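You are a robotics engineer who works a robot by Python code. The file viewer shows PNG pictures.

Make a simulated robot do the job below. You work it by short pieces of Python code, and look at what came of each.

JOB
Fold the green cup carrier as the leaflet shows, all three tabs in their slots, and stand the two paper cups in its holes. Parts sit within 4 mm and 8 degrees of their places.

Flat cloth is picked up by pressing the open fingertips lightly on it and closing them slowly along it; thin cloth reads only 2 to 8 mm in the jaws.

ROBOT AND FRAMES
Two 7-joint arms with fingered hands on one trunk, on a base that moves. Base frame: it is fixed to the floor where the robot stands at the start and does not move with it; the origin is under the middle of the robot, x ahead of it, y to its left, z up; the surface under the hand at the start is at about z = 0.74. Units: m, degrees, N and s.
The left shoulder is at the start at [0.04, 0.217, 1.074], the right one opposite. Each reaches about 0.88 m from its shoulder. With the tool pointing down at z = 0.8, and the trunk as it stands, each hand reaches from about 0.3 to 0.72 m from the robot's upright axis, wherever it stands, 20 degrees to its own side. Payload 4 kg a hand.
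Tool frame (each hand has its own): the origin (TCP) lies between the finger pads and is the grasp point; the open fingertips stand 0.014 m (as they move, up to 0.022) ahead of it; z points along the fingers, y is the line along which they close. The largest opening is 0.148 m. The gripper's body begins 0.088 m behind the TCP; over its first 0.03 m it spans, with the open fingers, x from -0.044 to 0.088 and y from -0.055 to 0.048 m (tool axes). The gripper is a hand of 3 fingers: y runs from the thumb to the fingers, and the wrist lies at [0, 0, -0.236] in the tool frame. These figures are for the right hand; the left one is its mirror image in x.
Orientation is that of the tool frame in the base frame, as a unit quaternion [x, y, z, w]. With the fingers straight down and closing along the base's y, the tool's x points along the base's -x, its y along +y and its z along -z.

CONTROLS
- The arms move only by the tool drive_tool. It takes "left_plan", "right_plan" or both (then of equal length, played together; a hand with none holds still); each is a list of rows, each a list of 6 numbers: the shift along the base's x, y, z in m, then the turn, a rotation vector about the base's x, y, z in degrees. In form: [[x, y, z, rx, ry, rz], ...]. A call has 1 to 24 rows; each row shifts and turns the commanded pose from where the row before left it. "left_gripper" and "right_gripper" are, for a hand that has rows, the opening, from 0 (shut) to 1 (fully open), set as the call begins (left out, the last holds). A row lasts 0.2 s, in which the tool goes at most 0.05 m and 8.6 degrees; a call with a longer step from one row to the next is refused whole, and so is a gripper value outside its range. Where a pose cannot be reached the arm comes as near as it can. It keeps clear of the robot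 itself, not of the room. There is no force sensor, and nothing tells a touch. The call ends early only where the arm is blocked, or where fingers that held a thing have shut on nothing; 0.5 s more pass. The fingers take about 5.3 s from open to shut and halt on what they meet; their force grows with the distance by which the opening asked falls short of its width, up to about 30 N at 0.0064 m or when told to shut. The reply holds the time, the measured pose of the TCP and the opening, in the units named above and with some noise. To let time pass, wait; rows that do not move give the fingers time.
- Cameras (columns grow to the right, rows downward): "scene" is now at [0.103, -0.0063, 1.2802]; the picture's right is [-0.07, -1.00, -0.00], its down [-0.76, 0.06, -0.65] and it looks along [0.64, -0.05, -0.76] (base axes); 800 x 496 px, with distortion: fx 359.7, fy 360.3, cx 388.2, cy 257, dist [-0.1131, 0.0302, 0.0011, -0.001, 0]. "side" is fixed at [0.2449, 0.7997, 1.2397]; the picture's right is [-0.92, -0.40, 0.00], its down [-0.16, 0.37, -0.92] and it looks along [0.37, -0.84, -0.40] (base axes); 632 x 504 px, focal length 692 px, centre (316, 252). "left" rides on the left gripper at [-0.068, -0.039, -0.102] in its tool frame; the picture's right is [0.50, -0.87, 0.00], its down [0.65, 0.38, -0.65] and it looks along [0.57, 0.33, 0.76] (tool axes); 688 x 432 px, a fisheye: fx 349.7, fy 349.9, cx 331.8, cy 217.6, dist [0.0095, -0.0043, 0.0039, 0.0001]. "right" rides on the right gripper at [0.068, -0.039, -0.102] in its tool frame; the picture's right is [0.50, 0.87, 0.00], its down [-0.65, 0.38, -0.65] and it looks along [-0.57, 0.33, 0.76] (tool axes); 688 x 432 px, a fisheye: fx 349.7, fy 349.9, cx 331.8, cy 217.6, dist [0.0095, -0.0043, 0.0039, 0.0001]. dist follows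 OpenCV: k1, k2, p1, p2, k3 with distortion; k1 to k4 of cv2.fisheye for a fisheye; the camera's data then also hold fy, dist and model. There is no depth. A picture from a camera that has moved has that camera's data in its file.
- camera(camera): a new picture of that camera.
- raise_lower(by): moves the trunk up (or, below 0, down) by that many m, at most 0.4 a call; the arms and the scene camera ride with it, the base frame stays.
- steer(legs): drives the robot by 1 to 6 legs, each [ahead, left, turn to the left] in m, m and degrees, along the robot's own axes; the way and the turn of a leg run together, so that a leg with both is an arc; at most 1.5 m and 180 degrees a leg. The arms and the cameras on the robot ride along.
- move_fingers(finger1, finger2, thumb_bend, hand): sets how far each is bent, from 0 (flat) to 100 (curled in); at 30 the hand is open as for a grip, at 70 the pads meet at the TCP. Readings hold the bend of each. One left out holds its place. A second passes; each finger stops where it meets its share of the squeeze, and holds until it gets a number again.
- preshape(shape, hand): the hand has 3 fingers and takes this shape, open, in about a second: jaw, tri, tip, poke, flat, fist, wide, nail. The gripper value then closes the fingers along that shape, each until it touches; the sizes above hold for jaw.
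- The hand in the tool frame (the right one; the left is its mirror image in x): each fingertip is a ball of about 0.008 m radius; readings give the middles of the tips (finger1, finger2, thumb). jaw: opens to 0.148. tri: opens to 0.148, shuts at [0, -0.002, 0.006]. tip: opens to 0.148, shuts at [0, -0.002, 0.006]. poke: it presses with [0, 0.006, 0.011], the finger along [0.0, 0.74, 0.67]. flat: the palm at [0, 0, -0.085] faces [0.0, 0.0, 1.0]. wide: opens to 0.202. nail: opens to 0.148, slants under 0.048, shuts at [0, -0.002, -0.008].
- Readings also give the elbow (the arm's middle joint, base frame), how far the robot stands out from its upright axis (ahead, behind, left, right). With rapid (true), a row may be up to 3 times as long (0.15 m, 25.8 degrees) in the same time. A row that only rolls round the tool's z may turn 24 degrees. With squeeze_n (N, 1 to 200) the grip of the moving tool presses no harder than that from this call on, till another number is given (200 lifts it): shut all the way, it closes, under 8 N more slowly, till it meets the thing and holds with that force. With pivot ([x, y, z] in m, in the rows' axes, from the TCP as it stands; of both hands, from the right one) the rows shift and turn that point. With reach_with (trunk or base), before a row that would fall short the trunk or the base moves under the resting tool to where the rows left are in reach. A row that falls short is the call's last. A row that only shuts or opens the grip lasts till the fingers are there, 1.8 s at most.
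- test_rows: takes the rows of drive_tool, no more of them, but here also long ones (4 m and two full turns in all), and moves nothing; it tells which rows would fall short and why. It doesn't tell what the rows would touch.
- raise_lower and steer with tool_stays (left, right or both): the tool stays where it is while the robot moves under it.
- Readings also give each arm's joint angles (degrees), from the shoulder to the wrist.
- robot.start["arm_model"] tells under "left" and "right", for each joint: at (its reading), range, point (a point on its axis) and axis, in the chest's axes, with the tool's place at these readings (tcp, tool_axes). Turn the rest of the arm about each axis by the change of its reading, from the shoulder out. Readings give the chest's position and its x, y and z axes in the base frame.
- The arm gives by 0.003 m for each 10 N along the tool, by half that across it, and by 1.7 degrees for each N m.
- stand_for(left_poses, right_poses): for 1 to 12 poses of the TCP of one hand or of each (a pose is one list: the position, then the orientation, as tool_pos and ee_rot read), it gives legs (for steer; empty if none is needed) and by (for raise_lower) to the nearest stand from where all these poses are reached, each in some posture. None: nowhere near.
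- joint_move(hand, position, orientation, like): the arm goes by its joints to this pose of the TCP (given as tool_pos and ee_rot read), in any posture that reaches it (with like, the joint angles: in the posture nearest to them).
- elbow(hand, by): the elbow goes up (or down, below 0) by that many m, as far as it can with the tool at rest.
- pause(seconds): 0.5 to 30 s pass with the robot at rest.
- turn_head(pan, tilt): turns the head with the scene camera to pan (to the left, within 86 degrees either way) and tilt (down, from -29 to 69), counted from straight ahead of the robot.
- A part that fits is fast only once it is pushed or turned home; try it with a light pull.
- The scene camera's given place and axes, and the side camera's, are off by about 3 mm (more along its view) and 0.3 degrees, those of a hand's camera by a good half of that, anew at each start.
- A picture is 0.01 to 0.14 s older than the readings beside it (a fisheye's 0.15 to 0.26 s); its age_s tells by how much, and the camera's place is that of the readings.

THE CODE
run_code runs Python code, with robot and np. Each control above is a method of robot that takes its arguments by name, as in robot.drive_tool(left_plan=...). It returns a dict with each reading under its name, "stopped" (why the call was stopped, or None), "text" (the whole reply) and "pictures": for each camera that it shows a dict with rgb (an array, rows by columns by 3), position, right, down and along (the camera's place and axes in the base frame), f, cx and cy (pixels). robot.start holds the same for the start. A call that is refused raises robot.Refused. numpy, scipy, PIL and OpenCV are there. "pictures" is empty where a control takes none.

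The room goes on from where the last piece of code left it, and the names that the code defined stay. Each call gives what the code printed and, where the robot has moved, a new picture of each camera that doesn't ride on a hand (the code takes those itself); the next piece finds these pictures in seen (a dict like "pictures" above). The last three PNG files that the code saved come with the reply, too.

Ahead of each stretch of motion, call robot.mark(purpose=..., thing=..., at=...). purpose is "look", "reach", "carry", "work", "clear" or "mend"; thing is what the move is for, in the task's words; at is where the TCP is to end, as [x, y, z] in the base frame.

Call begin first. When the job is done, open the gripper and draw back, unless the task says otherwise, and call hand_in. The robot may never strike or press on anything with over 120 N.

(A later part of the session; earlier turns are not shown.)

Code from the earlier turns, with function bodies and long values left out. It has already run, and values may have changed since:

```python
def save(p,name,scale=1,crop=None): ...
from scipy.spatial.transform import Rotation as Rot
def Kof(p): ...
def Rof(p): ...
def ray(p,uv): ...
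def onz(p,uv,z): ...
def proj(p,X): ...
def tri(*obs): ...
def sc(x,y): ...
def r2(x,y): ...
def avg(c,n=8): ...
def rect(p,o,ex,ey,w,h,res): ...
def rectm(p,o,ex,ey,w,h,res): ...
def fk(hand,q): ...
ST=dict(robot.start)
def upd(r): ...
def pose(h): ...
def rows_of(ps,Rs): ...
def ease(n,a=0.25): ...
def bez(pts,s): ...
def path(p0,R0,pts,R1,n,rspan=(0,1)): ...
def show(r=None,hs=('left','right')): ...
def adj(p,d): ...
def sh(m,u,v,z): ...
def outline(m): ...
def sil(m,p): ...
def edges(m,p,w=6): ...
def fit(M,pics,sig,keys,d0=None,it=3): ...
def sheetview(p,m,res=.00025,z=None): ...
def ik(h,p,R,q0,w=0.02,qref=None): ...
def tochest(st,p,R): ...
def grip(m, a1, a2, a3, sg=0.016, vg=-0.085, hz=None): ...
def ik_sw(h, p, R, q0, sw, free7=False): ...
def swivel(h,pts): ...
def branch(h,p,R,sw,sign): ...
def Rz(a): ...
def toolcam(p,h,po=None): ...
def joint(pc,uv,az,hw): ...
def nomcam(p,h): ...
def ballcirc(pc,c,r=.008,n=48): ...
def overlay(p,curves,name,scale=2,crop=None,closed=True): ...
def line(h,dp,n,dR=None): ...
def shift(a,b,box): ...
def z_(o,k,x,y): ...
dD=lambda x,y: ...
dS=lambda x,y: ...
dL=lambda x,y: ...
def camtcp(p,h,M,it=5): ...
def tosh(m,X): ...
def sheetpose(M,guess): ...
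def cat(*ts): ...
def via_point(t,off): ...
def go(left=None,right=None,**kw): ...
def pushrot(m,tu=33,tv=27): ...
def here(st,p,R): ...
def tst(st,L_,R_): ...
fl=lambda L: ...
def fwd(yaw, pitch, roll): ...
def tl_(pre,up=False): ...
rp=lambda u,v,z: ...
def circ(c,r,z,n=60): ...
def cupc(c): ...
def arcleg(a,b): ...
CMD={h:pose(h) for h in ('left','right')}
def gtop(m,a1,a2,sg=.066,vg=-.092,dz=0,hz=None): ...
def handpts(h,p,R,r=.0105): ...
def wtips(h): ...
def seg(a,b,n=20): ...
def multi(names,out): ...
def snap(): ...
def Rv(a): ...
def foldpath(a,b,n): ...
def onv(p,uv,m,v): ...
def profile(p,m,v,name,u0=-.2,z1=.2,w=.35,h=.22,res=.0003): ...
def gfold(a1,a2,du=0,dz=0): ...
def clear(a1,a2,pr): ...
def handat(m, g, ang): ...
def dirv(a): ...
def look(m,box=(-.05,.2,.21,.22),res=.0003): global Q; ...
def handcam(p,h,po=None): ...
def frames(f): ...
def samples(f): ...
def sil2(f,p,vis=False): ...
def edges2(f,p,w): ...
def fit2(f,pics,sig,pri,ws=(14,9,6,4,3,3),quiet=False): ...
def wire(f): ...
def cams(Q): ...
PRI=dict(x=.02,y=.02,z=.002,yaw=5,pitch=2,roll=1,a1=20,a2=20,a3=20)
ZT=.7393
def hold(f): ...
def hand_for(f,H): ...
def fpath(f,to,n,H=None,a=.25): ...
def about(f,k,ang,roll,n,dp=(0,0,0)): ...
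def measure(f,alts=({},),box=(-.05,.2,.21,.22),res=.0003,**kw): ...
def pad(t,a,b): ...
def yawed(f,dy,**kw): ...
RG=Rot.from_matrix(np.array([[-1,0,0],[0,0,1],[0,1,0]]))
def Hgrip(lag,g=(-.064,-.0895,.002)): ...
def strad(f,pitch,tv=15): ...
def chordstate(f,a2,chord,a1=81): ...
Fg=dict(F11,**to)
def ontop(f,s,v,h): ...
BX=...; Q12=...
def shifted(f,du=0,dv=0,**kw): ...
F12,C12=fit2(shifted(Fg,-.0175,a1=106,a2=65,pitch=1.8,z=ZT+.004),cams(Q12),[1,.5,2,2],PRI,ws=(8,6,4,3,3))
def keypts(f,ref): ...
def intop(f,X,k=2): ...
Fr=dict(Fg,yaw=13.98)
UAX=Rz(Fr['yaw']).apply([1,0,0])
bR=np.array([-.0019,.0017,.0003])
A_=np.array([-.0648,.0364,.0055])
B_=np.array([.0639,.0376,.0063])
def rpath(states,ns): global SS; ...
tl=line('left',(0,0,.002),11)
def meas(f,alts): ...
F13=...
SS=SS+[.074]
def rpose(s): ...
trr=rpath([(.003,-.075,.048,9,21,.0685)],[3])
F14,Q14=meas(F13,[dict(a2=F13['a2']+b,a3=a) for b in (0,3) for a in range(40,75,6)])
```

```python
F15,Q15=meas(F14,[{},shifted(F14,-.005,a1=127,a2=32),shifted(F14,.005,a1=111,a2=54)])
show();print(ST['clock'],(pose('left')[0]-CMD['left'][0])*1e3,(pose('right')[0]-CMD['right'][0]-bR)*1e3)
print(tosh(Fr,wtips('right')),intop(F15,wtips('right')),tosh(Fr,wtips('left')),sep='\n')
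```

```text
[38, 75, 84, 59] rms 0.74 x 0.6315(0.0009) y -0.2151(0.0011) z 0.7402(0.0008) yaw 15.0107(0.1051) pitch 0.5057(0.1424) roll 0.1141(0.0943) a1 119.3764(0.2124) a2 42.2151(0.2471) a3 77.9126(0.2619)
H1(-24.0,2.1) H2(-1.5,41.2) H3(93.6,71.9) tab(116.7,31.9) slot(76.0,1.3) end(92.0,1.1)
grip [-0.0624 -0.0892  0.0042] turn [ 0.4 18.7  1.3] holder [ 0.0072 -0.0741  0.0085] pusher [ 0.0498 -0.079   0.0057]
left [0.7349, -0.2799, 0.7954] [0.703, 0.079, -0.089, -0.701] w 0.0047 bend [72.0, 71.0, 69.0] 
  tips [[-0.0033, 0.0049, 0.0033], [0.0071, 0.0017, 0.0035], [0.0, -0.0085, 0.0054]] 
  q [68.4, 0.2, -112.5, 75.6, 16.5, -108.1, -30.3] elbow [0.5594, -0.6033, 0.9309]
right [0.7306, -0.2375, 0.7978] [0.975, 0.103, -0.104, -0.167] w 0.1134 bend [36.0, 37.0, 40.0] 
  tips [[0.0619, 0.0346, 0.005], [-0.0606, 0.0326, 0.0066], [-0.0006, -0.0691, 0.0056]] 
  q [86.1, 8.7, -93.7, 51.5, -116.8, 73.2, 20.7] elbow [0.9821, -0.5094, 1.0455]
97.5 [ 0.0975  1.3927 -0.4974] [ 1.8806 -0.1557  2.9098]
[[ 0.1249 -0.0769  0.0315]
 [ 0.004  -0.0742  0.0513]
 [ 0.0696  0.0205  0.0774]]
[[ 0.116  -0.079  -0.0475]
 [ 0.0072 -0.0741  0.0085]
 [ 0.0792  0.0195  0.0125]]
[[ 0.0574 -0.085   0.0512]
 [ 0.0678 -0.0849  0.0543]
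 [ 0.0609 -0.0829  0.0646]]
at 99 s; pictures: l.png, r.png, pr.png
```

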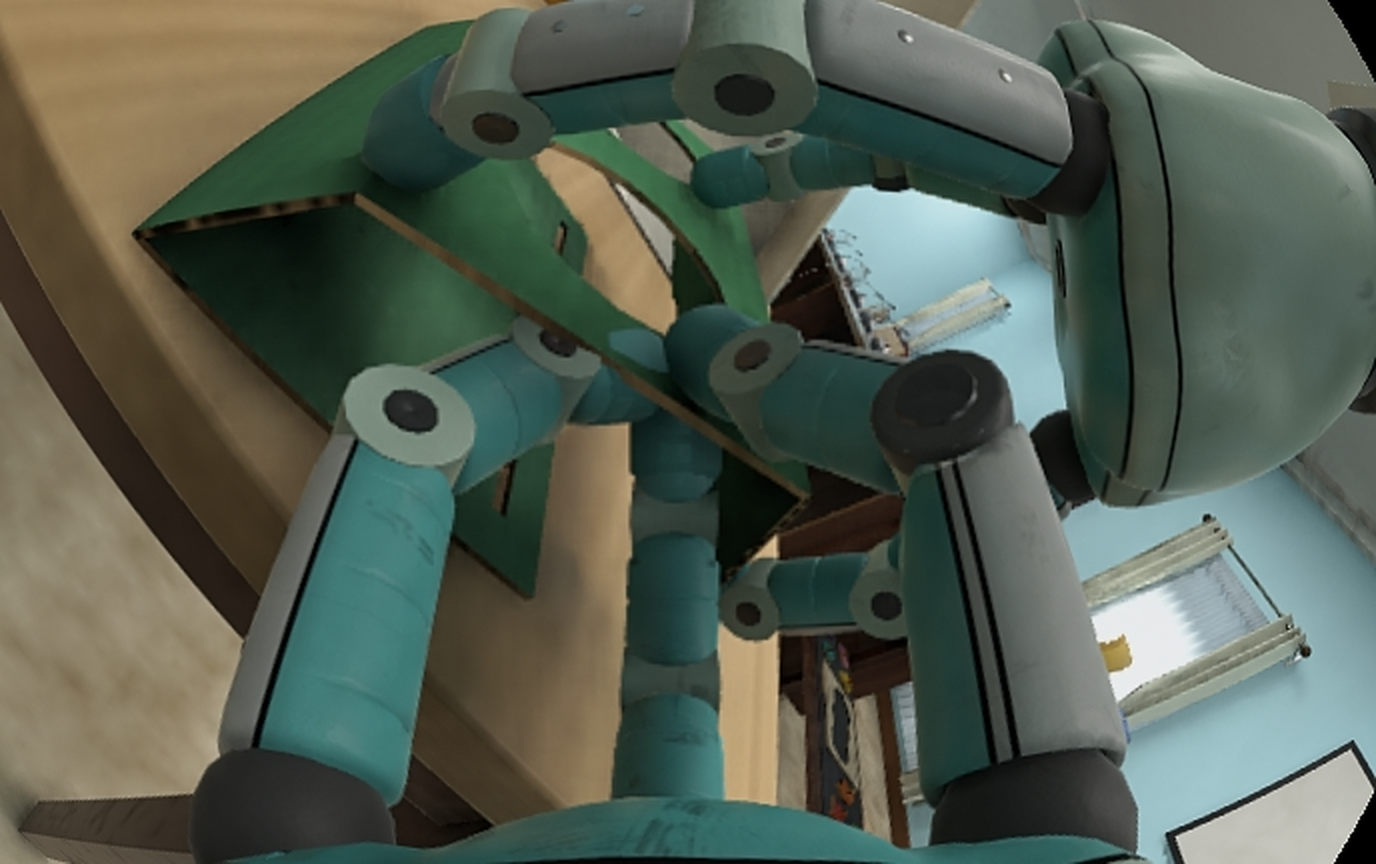

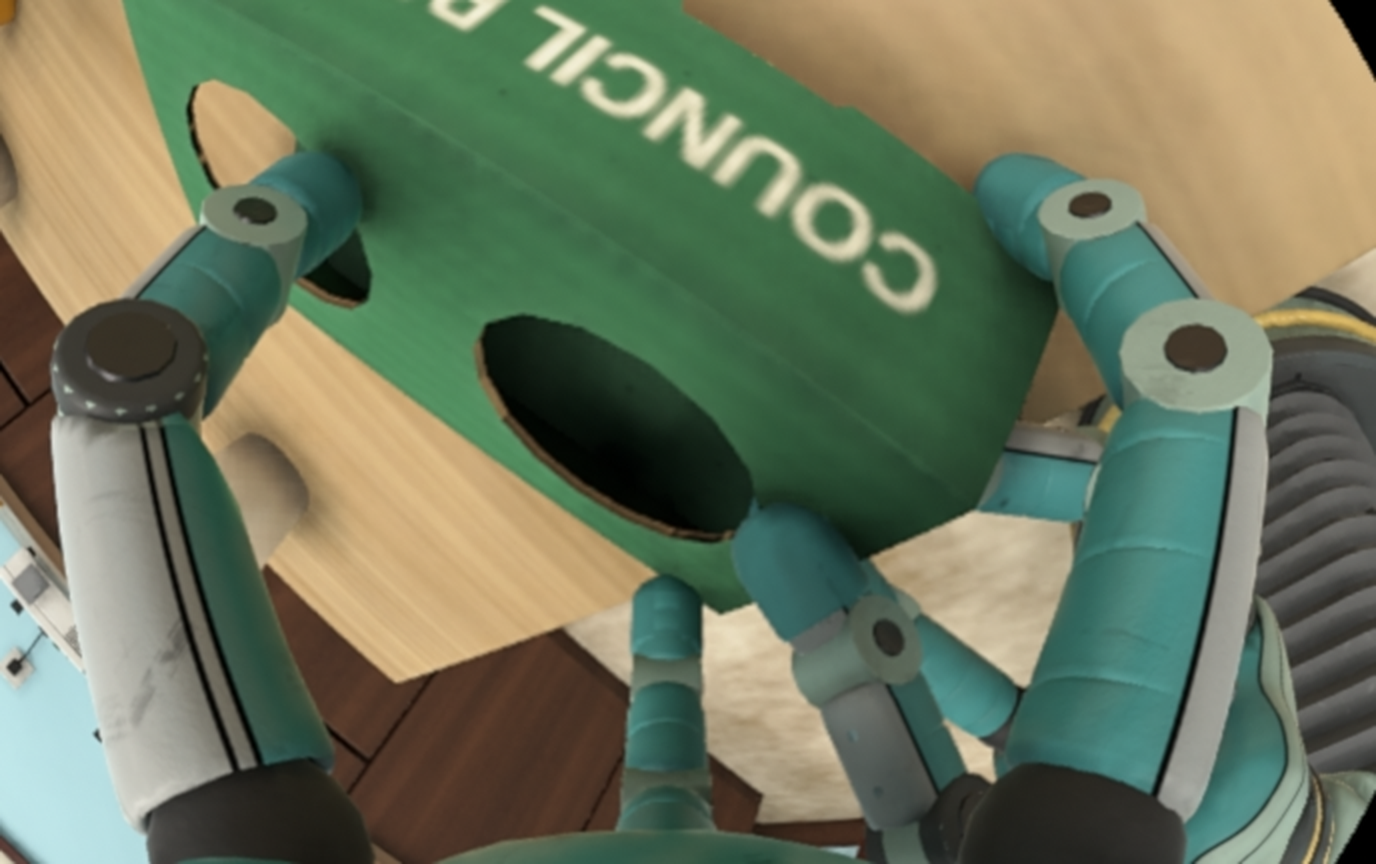

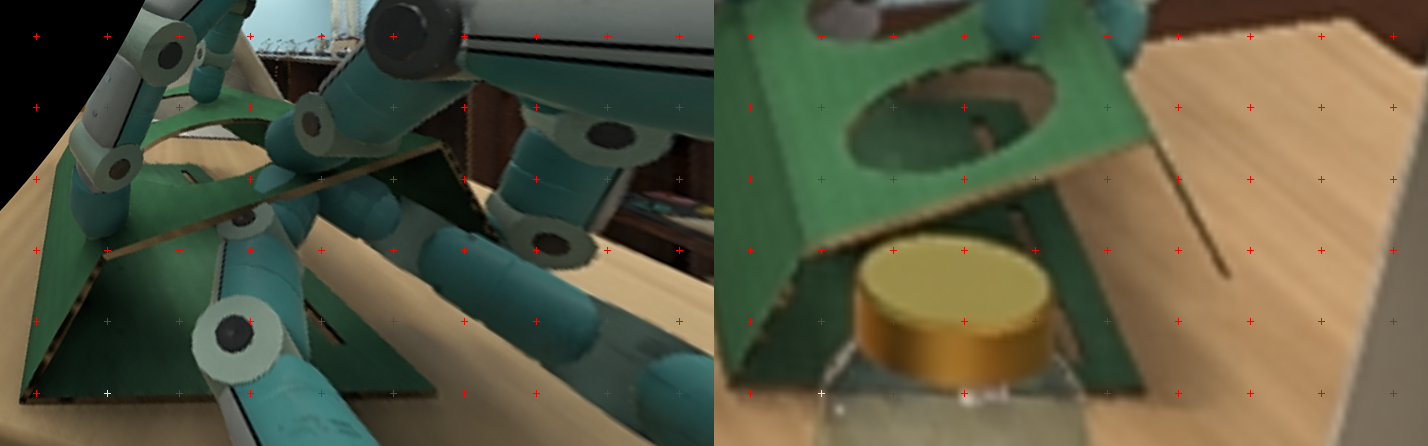

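```python
F16,Q=meas(F15,[{}])
show()
print(CMD)
```

```text
[37, 75, 83, 59] rms 0.73 x 0.6316(0.0009) y -0.2152(0.0011) z 0.7403(0.0008) yaw 15.0172(0.1054) pitch 0.4931(0.1425) roll 0.1062(0.0944) a1 119.4015(0.2132) a2 42.1809(0.2490) a3 77.9126(0.2621)
H1(-23.9,2.2) H2(-1.5,41.2) H3(93.6,72.0) tab(116.7,32.0) slot(76.1,1.3) end(92.1,1.2)
grip [-0.0623 -0.0892  0.0043] turn [ 0.4 18.7  1.3] holder [ 0.0071 -0.074   0.0085] pusher [ 0.0499 -0.079   0.0056]
left [0.7349, -0.2799, 0.7954] [0.703, 0.079, -0.089, -0.701] w 0.0047 bend [72.0, 71.0, 69.0] 
  tips [[-0.0033, 0.0049, 0.0033], [0.0071, 0.0017, 0.0035], [0.0, -0.0085, 0.0054]] 
  q [68.4, 0.2, -112.5, 75.6, 16.5, -108.1, -30.3] elbow [0.5594, -0.6033, 0.9309]
right [0.7306, -0.2375, 0.7978] [0.975, 0.103, -0.104, -0.167] w 0.1134 bend [36.0, 37.0, 40.0] 
  tips [[0.0619, 0.0346, 0.005], [-0.0606, 0.0326, 0.0066], [-0.0006, -0.0691, 0.0056]] 
  q [86.1, 8.7, -93.7, 51.5, -116.8, 73.2, 20.7] elbow [0.9821, -0.5094, 1.0455]
{'left': (array([ 0.7348, -0.2813,  0.7959]), Rotation.from_matrix(array([[ 0.9721, -0.0144, -0.2343],
                            [ 0.2342, -0.0036,  0.9722],
                            [-0.0149, -0.9999, -0.0001]]))), 'right': (array([ 0.7306, -0.239 ,  0.7946]), Rotation.from_matrix(array([[ 0.9584,  0.1711, -0.2283],
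                            [ 0.2386, -0.9195,  0.3125],
                            [-0.1564, -0.354 , -0.9221]])))}
at 99 s; pictures: l.png, r.png, pr.png
```

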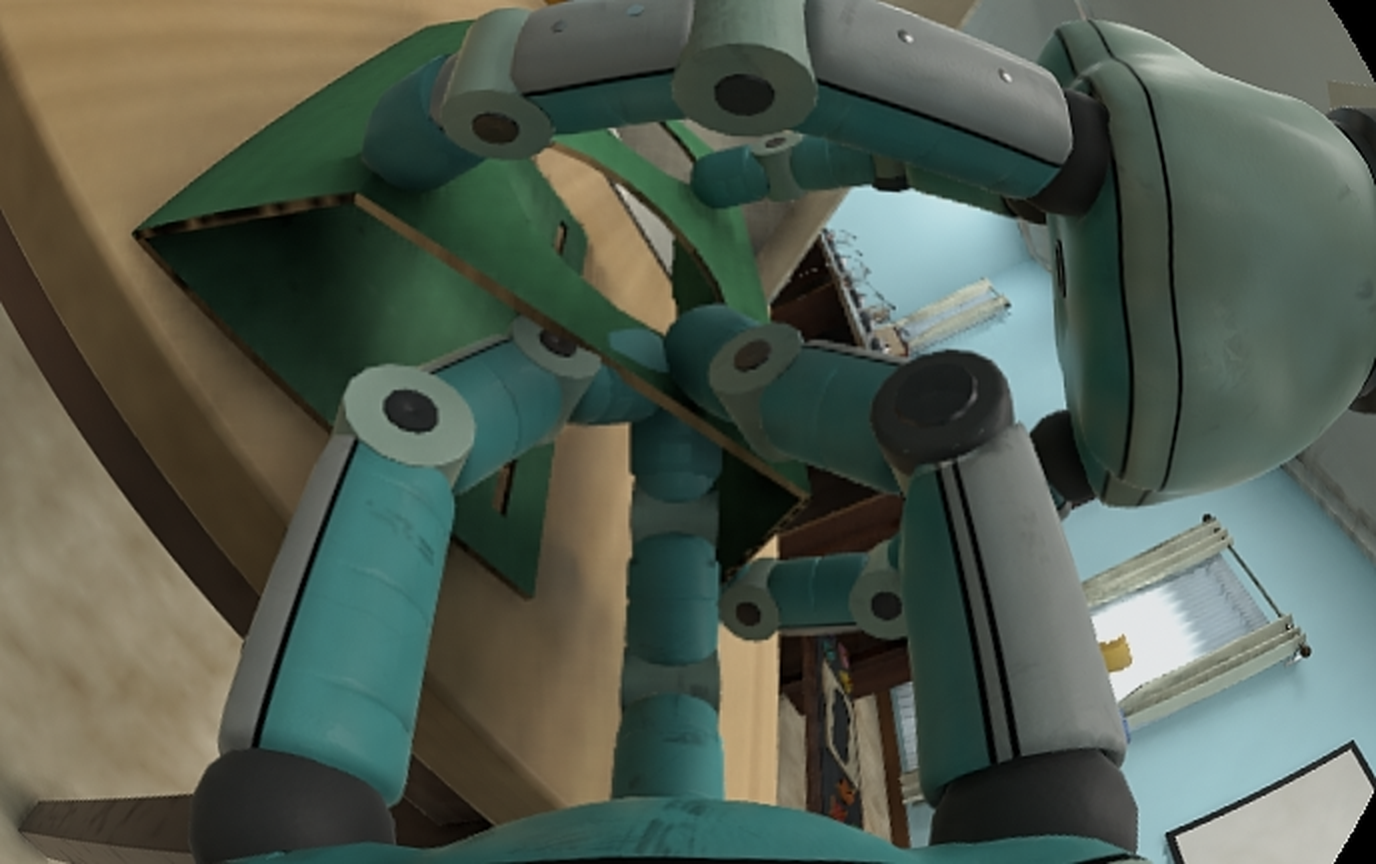

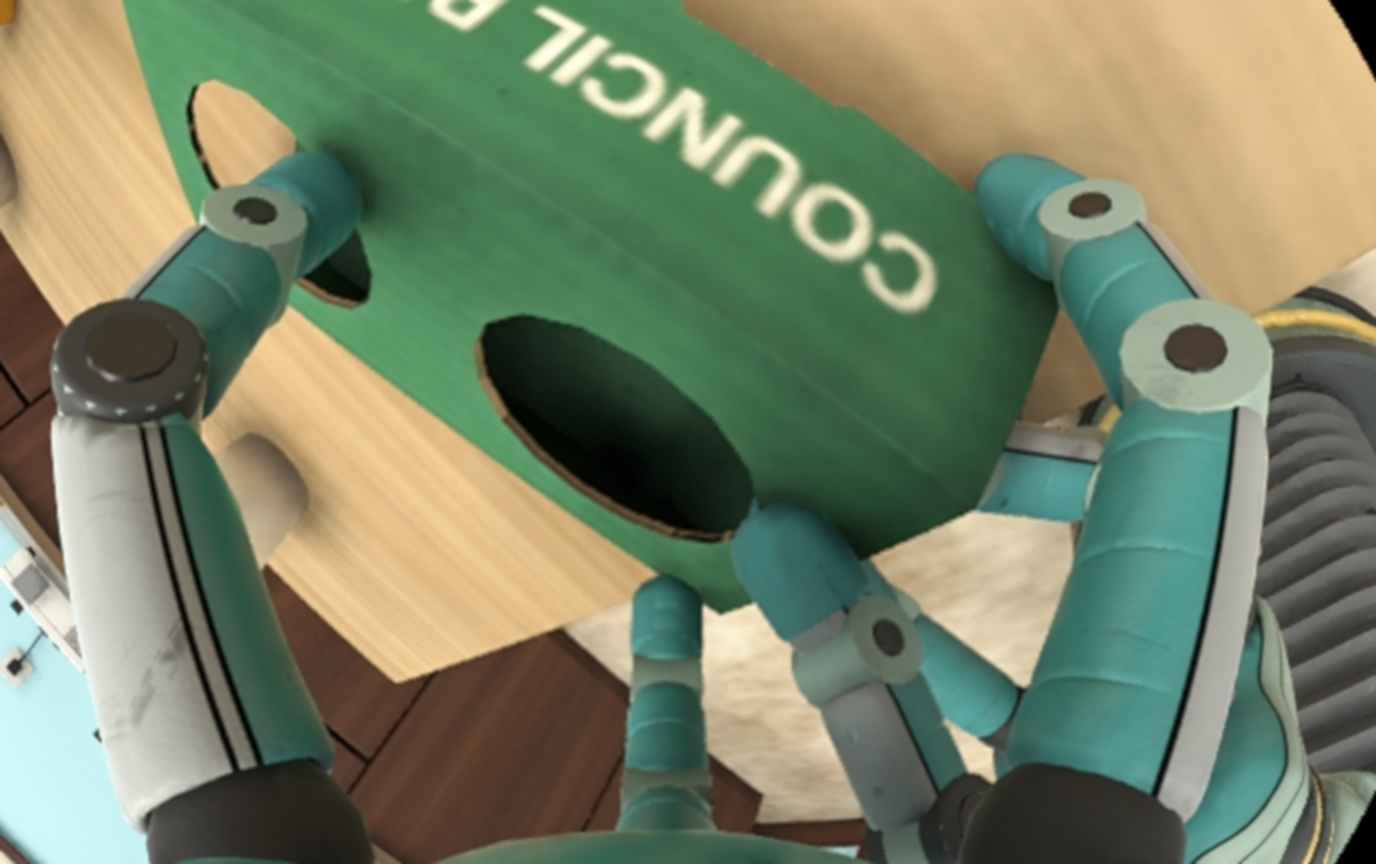

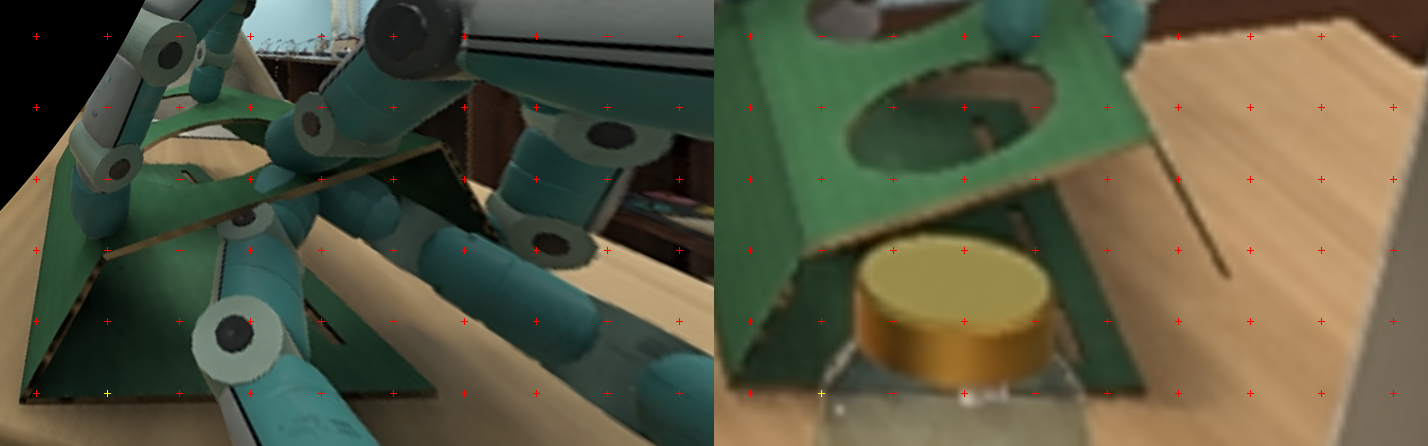

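```python
save(Q['scene'],'sc.png',2);save(Q['side'],'si.png',2)
import os
print(sorted([(os.path.getmtime(f),f) for f in os.listdir('.') if f.endswith('.png')])); print(os.getcwd())
```

```text
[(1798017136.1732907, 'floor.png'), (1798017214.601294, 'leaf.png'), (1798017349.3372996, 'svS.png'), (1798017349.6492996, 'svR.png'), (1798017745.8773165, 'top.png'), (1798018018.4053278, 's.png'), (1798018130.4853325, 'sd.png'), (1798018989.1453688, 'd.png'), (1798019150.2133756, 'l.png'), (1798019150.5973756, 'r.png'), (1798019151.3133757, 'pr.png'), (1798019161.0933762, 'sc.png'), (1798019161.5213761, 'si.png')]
/workdir/runs/start0
at 99 s; pictures: sc.png, si.png
```

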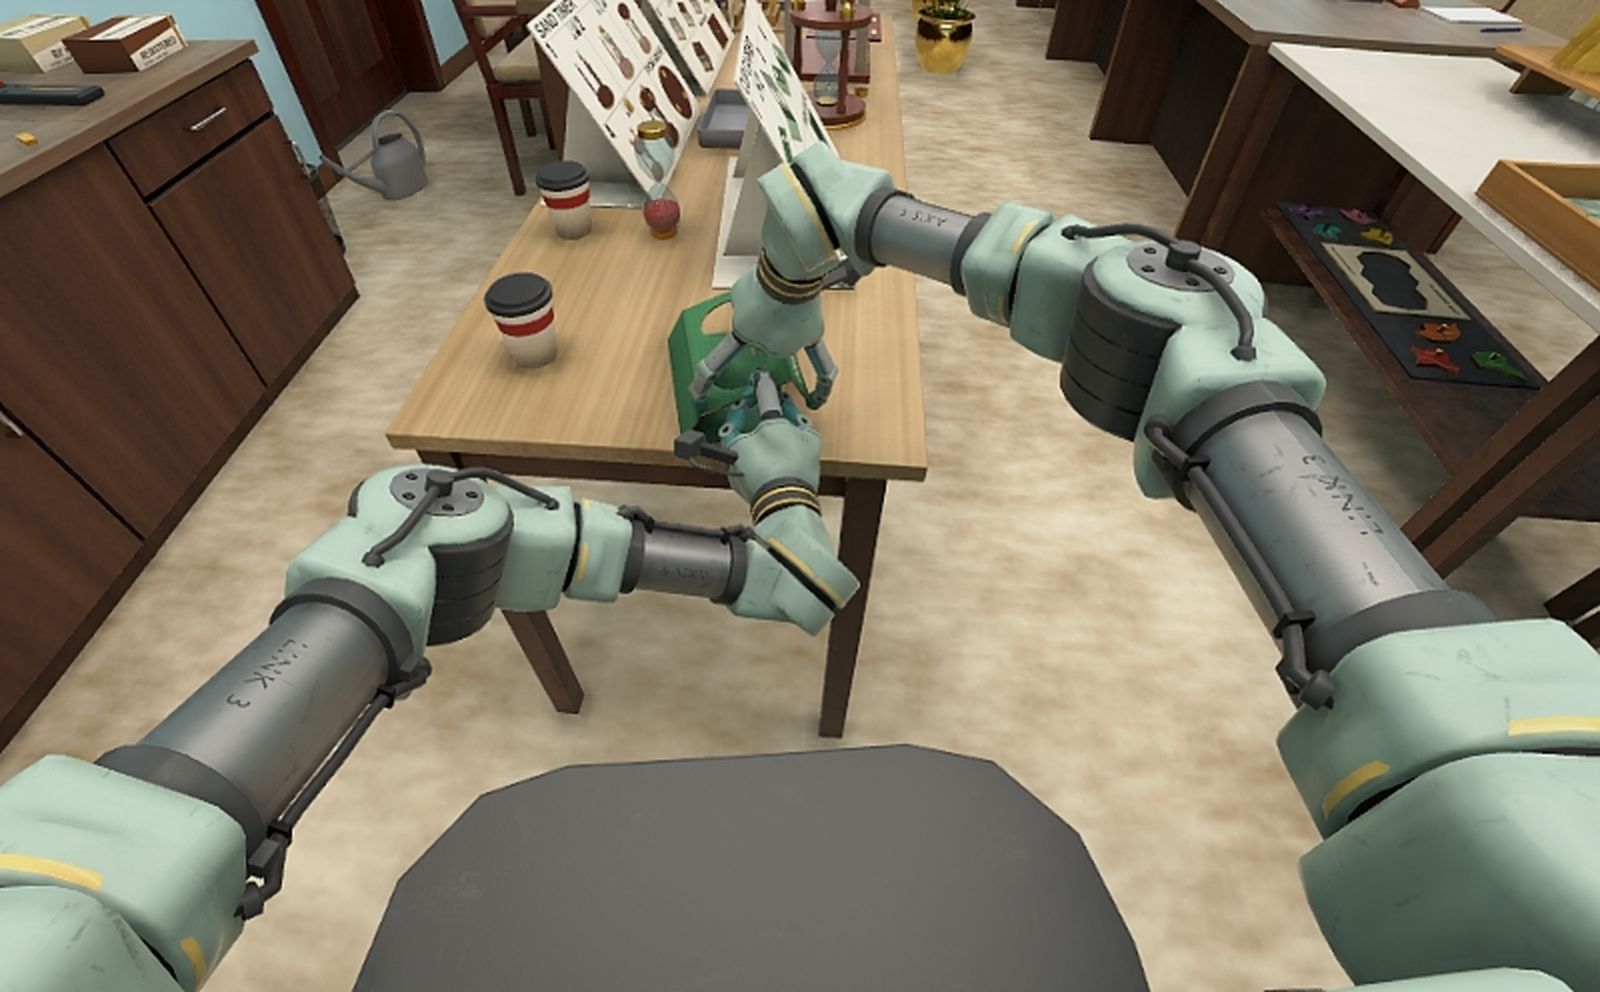

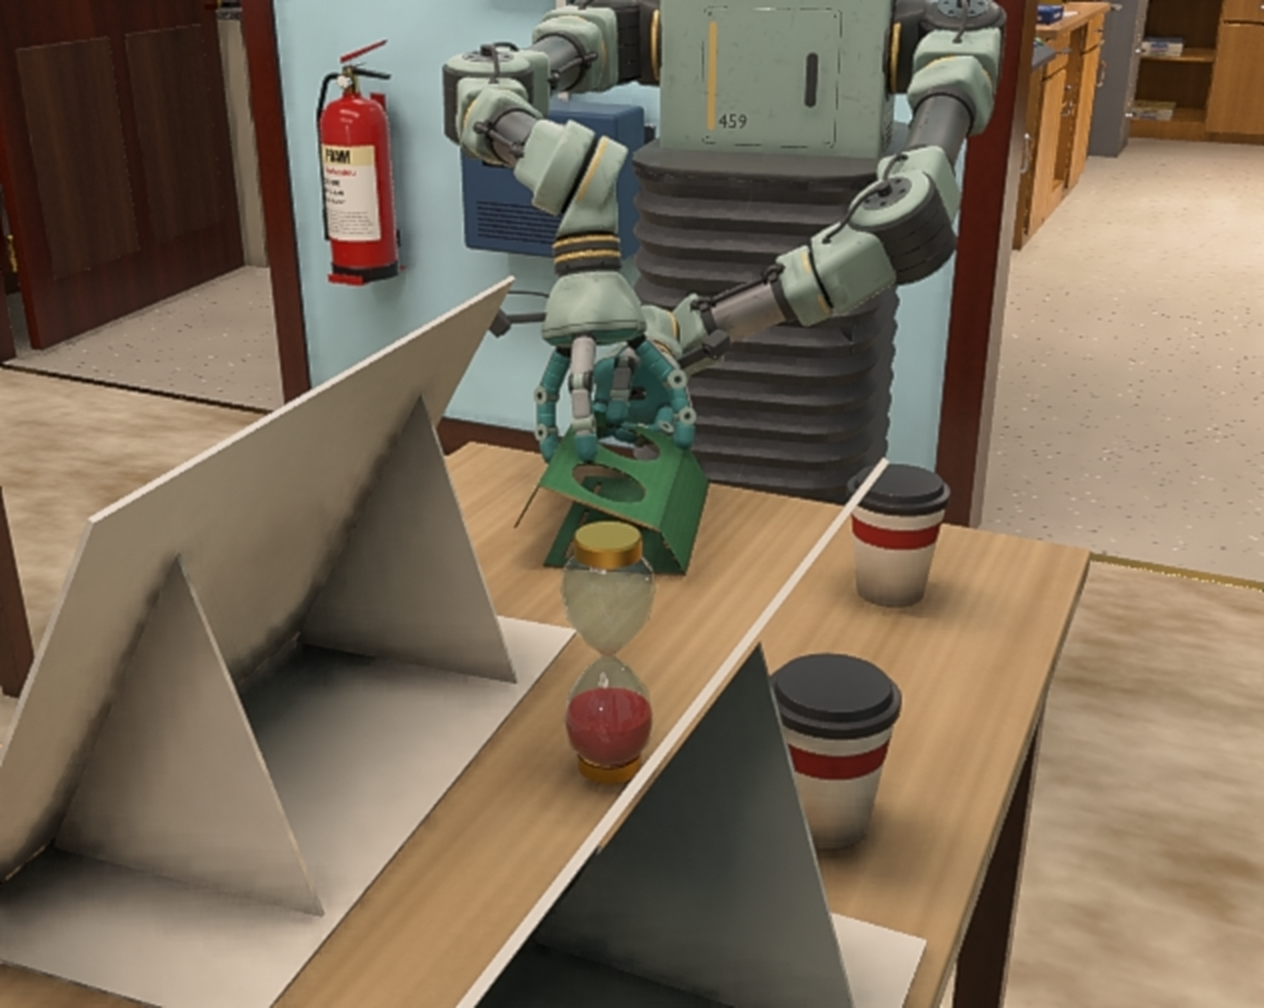

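View /workdir/runs/start0/leaf.png

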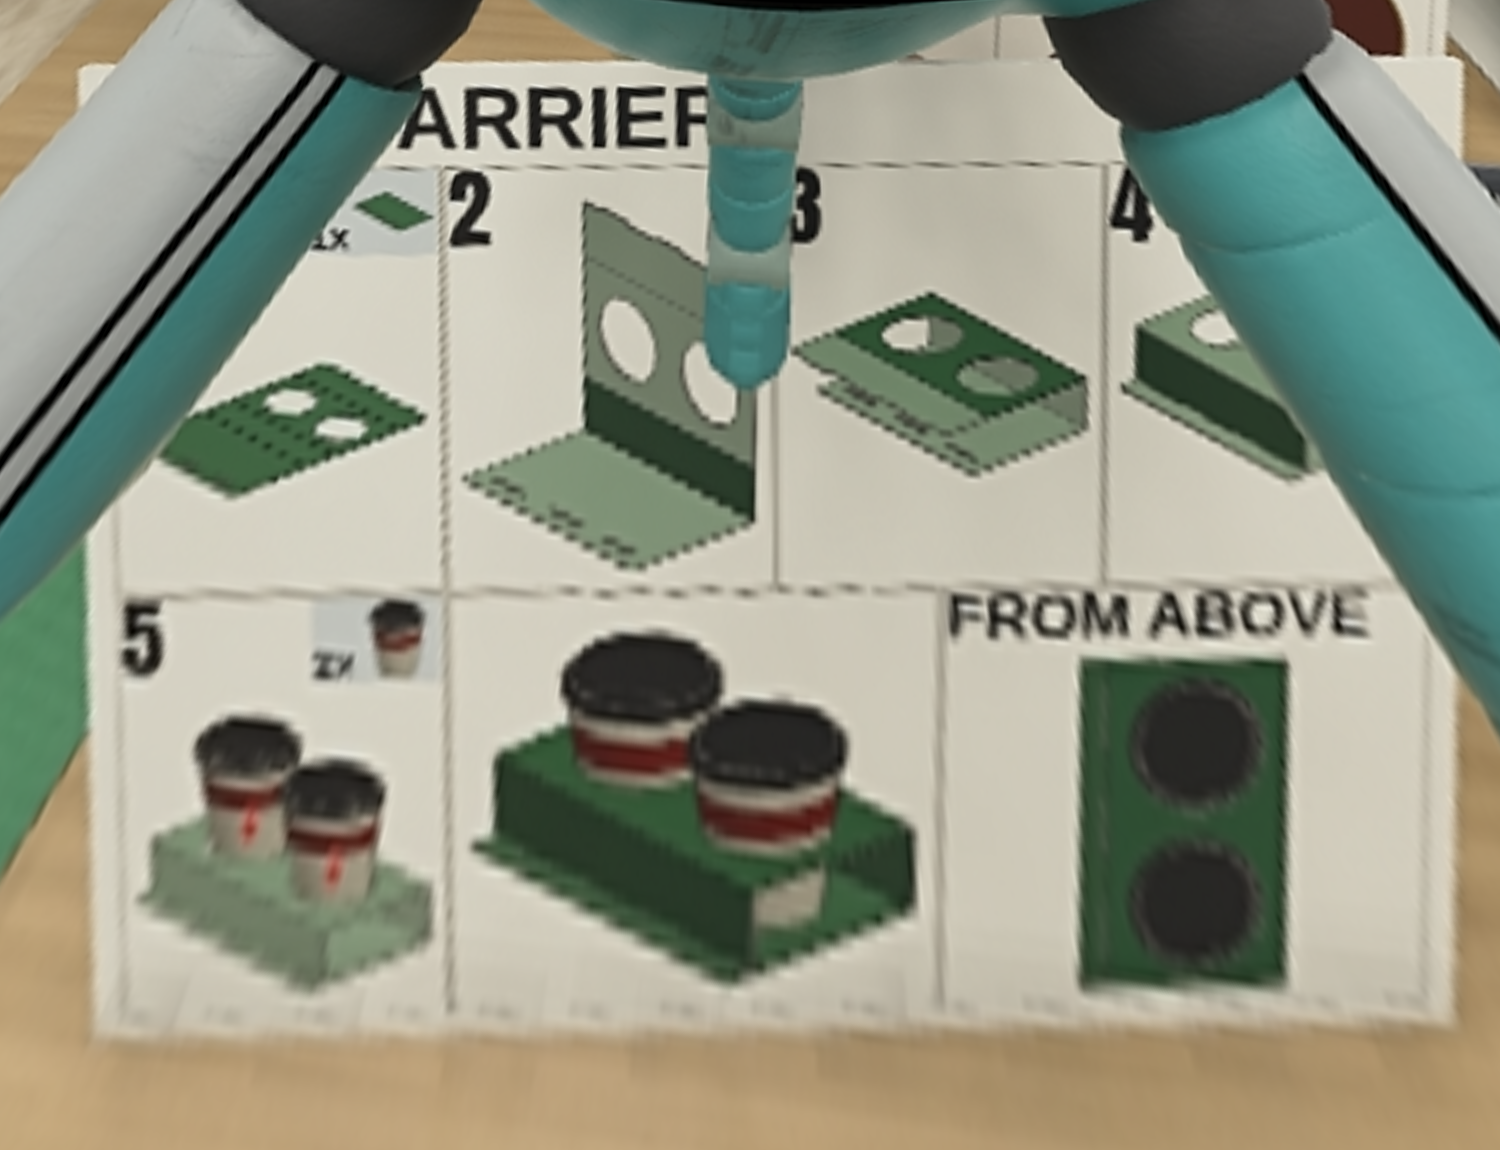

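```python
print(A_,B_,bR,BX,PRI,RG.as_quat())
print(ST['text'])
```

```text
[-0.0648  0.0364  0.0055] [0.0639 0.0376 0.0063] [-0.0019  0.0017  0.0003] (-0.03, 0.11, 0.2, 0.125) {'x': 0.02, 'y': 0.02, 'z': 0.002, 'yaw': 5, 'pitch': 2, 'roll': 1, 'a1': 20, 'a2': 20, 'a3': 20} [0.     0.7071 0.7071 0.    ]
clock: 97.5
left_tool_pos: [0.7349, -0.2799, 0.7954]
left_ee_rot: [0.703, 0.079, -0.089, -0.701]
left_gripper_width: 0.0047
left_shape: jaw
left_bend: [72.0, 71.0, 69.0]
left_fingertips: [[-0.0033, 0.0049, 0.0033], [0.0071, 0.0017, 0.0035], [0.0, -0.0085, 0.0054]]
left_joint angles: [68.4, 0.2, -112.5, 75.6, 16.5, -108.1, -30.3]
left_elbow: [0.5594, -0.6033, 0.9309]
right_tool_pos: [0.7306, -0.2375, 0.7978]
right_ee_rot: [0.975, 0.103, -0.104, -0.167]
right_gripper_width: 0.1134
right_shape: jaw
right_bend: [36.0, 37.0, 40.0]
right_fingertips: [[0.0619, 0.0346, 0.005], [-0.0606, 0.0326, 0.0066], [-0.0006, -0.0691, 0.0056]]
right_joint angles: [86.1, 8.7, -93.7, 51.5, -116.8, 73.2, 20.7]
right_elbow: [0.9821, -0.5094, 1.0455]
right joints allow a turn about the tool's z of: [170.0, -190.0]
trunk travel left (down, up): [-0.243, 0.262]
robot x, y, heading: [0.8018, -0.948, 98.5]
stands out: [0.79, 0.276, 0.28, 0.313]
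chest position: [0.8049, -0.9427, 1.0726]
chest axes: [[-0.1488, 0.9889, -0.0056], [-0.9889, -0.1488, 0.0004], [-0.0004, 0.0056, 1.0]]
head pan, tilt: [-4.2, 49.5]
at 99 s; pictures: none, as the robot has not moved
```

```python
C=Q['C'];pR,RR=pose('right');pL,RL=pose('left')
def onfinger(cam,uv,h,az,off):
    p,R=pose(h);e=np.array([np.cos(np.radians(az)),np.sin(np.radians(az)),0]);n=np.cross([0,0,1],e)
    o,d=ray(cam,(np.array(uv)+.5)/2-.5);o=R.inv().apply(o-p);d=R.inv().apply(d)
    s=np.sign(o@n);t=(s*off-o@n)/(d@n);X=o+t*d;return (np.array([X@e,X[2]])*1e3).round(1)
for off in (.008,.009,.010,.011,.012):
    print(off,'R f2 from L',onfinger(C[2],(495,128),'right',150,off),onfinger(C[2],(744,93),'right',150,off),
     '| R f1 from R',onfinger(C[3],(1089,204),'right',30,off),onfinger(C[3],(1196,348),'right',30,off),
     '| from L',onfinger(C[2],(748,612),'right',30,off),onfinger(C[2],(885,606),'right',30,off),
     '| R th',onfinger(C[3],(254,211),'right',270,off),onfinger(C[3],(131,345),'right',270,off))
    print('   L th',onfinger(C[2],(753,355),'left',270,off),onfinger(C[2],(937,399),'left',270,off),'L f',onfinger(C[2],(556,340),'left',150,off),onfinger(C[2],(409,408),'left',150,off))
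```

```text
0.008 R f2 from L [ 76.1 -11.9] [ 68.7 -47. ] | R f1 from R [ 73.7 -16.3] [ 69.5 -48.5] | from L [ 76.2 -11.5] [ 72.3 -45.8] | R th [ 68.4 -14.3] [ 67.2 -46.8]
   L th [ 23.1 -13.8] [ 45.3 -39.1] L f [21.9 -8.2] [ 39.  -36.3]
0.009 R f2 from L [ 77. -13.] [ 69.7 -47.5] | R f1 from R [ 73.  -17.8] [ 68.9 -49.4] | from L [ 75.7 -12. ] [ 71.8 -46. ] | R th [ 67.8 -15.8] [ 66.6 -47.8]
   L th [ 23.4 -15.4] [ 45.2 -40.1] L f [22.1 -9.8] [ 38.9 -37.3]
0.01 R f2 from L [ 77.8 -14. ] [ 70.7 -48. ] | R f1 from R [ 72.3 -19.4] [ 68.3 -50.3] | from L [ 75.1 -12.4] [ 71.2 -46.2] | R th [ 67.2 -17.3] [ 66.  -48.7]
   L th [ 23.7 -16.9] [ 45.1 -41.2] L f [ 22.4 -11.3] [ 38.9 -38.4]
0.011 R f2 from L [ 78.7 -15. ] [ 71.7 -48.5] | R f1 from R [ 71.7 -20.9] [ 67.7 -51.2] | from L [ 74.5 -12.9] [ 70.7 -46.4] | R th [ 66.6 -18.8] [ 65.4 -49.6]
   L th [ 24.1 -18.4] [ 45.  -42.3] L f [ 22.6 -12.9] [ 38.9 -39.5]
0.012 R f2 from L [ 79.6 -16.1] [ 72.7 -48.9] | R f1 from R [ 71.  -22.4] [ 67.1 -52.2] | from L [ 73.9 -13.3] [ 70.1 -46.6] | R th [ 66.  -20.4] [ 64.8 -50.5]
   L th [ 24.4 -19.9] [ 45.  -43.4] L f [ 22.9 -14.4] [ 38.8 -40.6]
at 99 s; pictures: none, as the robot has not moved
```

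```python
def geo(h1,a1,phi,a3,dA,dB,off=8.7):
    d=lambda a:np.array([np.cos(np.radians(a)),np.sin(np.radians(a))])
    H2=np.array([h1,1.8])+45*d(180-a1);H3=H2+100*d(phi)
    A=H2-dA*d(180-a1)+off*d(270-a1);B=H3+dB*d(phi-a3)+off*d(phi-a3+90)
    return dict(A=A,B=B,P=H2+62.3*d(phi)+(2.1+2.2*phi/18)*d(phi-90),L=np.linalg.norm(A-B),pitch=np.degrees(np.arctan2(A[1]-B[1],B[0]-A[0])),tab=H3+46.2*d(phi-a3))
g0=geo(-24,119.4,18,78,0,46);print(g0,tosh(Fr,pose('left')[0]))
g1=geo(-24,118,15.5,85,-4,38,7.7);g2=geo(-24,110,11,92,9,33);print(g1,g2,sep='\n')
def S_of(g,r=.0685,v=-.075,tv=21): return [g['A'][0]/1e3,v,g['A'][1]/1e3,g['pitch'],tv,r]
def lpath(Ps,ns,P0):
    p,R=CMD['left'];out=[p];a=np.zeros(2)
    for b,n in zip(Ps,ns):
        b=(np.array(b)-P0)/1e3
        for s in np.linspace(0,1,n+1)[1:]:
            q=a+(b-a)*s;out.append(p+UAX*q[0]+np.array([0,0,q[1]]))
        a=b
    return np.array(out),[R]*len(out)
print(UAX)
tr=rpath([S_of(g1),S_of(g2)],[4,5]);tl=lpath([g1['P'],g2['P']],[4,5],g0['P'])
robot.mark(purpose='work',thing='green cup carrier',at=[float(x) for x in tr[0][-1]])
r=go(left=tl,right=tr)
F17,Q=meas(F16,[dict(a1=a,a2=180-a-p,a3=b) for a in (104,110,116,122) for p in (5,10,15) for b in (80,90)])
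```

```text
{'A': array([-9.4889, 45.2755]), 'B': array([123.7307,  36.4192]), 'P': array([58.6703, 56.1668]), 'L': np.float64(133.5136890958312), 'pitch': np.float64(3.803379971930995), 'tab': array([116.2963,  31.8959])} [ 0.0607 -0.0883  0.0561]
{'A': array([-7.7946, 48.6794]), 'B': array([114.0095,  35.3595]), 'P': array([58.2279, 54.3324]), 'L': np.float64(122.53023931310807), 'pitch': np.float64(6.2407547821470155), 'tab': array([109.6688,  24.9822])}
{'A': array([-19.8626,  38.6045]), 'B': array([103.3089,  31.9343]), 'P': array([53.2035, 52.5924]), 'L': np.float64(123.351926189008), 'pitch': np.float64(3.0997449785190634), 'tab': array([96.7809, 17.5359])}
[0.9704 0.2416 0.    ]
stopped: stopped in row 3 (right hand): the held thing left the tool; the commanded pose is now the measured one clock 100.5
left [0.7339, -0.2825, 0.7936] [0.705, 0.078, -0.089, -0.7] w 0.0048 bend [72.0, 71.0, 69.0] 
  tips [[-0.0033, 0.0042, 0.0039], [0.0071, 0.0017, 0.0035], [0.0003, -0.0088, 0.005]] 
  q [68.2, 0.3, -112.6, 75.6, 16.5, -108.2, -30.2] elbow [0.5588, -0.6062, 0.9263]
right [0.7246, -0.2404, 0.8003] [0.976, 0.106, -0.087, -0.171] w 0.1234 bend [34.0, 37.0, 37.0] 
  tips [[0.0644, 0.0367, 0.0043], [-0.0592, 0.0353, 0.0058], [0.0006, -0.0681, 0.0061]] 
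  q [86.8, 7.2, -94.9, 50.8, -117.9, 74.0, 21.6] elbow [0.9762, -0.5126, 1.0505]
  err left [4.4 0.1 1.3] [-0.3   0.01  0.01]
  err right [17.2  4.4  8.8] [-1.29  4.39 -0.15]
[34, 75, 99, 60] rms 0.68 x 0.6294(0.0009) y -0.2192(0.0011) z 0.7400(0.0008) yaw 15.3766(0.1028) pitch 0.4293(0.1409) roll 0.0245(0.0939) a1 118.0059(0.1974) a2 48.0948(0.2231) a3 74.8682(0.2474)
H1(-27.0,1.9) H2(-5.6,41.5) H3(91.6,64.8) tab(113.7,24.2) slot(73.0,1.1) end(89.0,1.0)
grip [-0.0638 -0.0887  0.002 ] turn [ 0.5 14.4  1.8] holder [ 0.005  -0.0749  0.0087] pusher [ 0.0391 -0.0801  0.0107]
at 101 s; pictures: scene, side, l.png, r.png, pr.png
```

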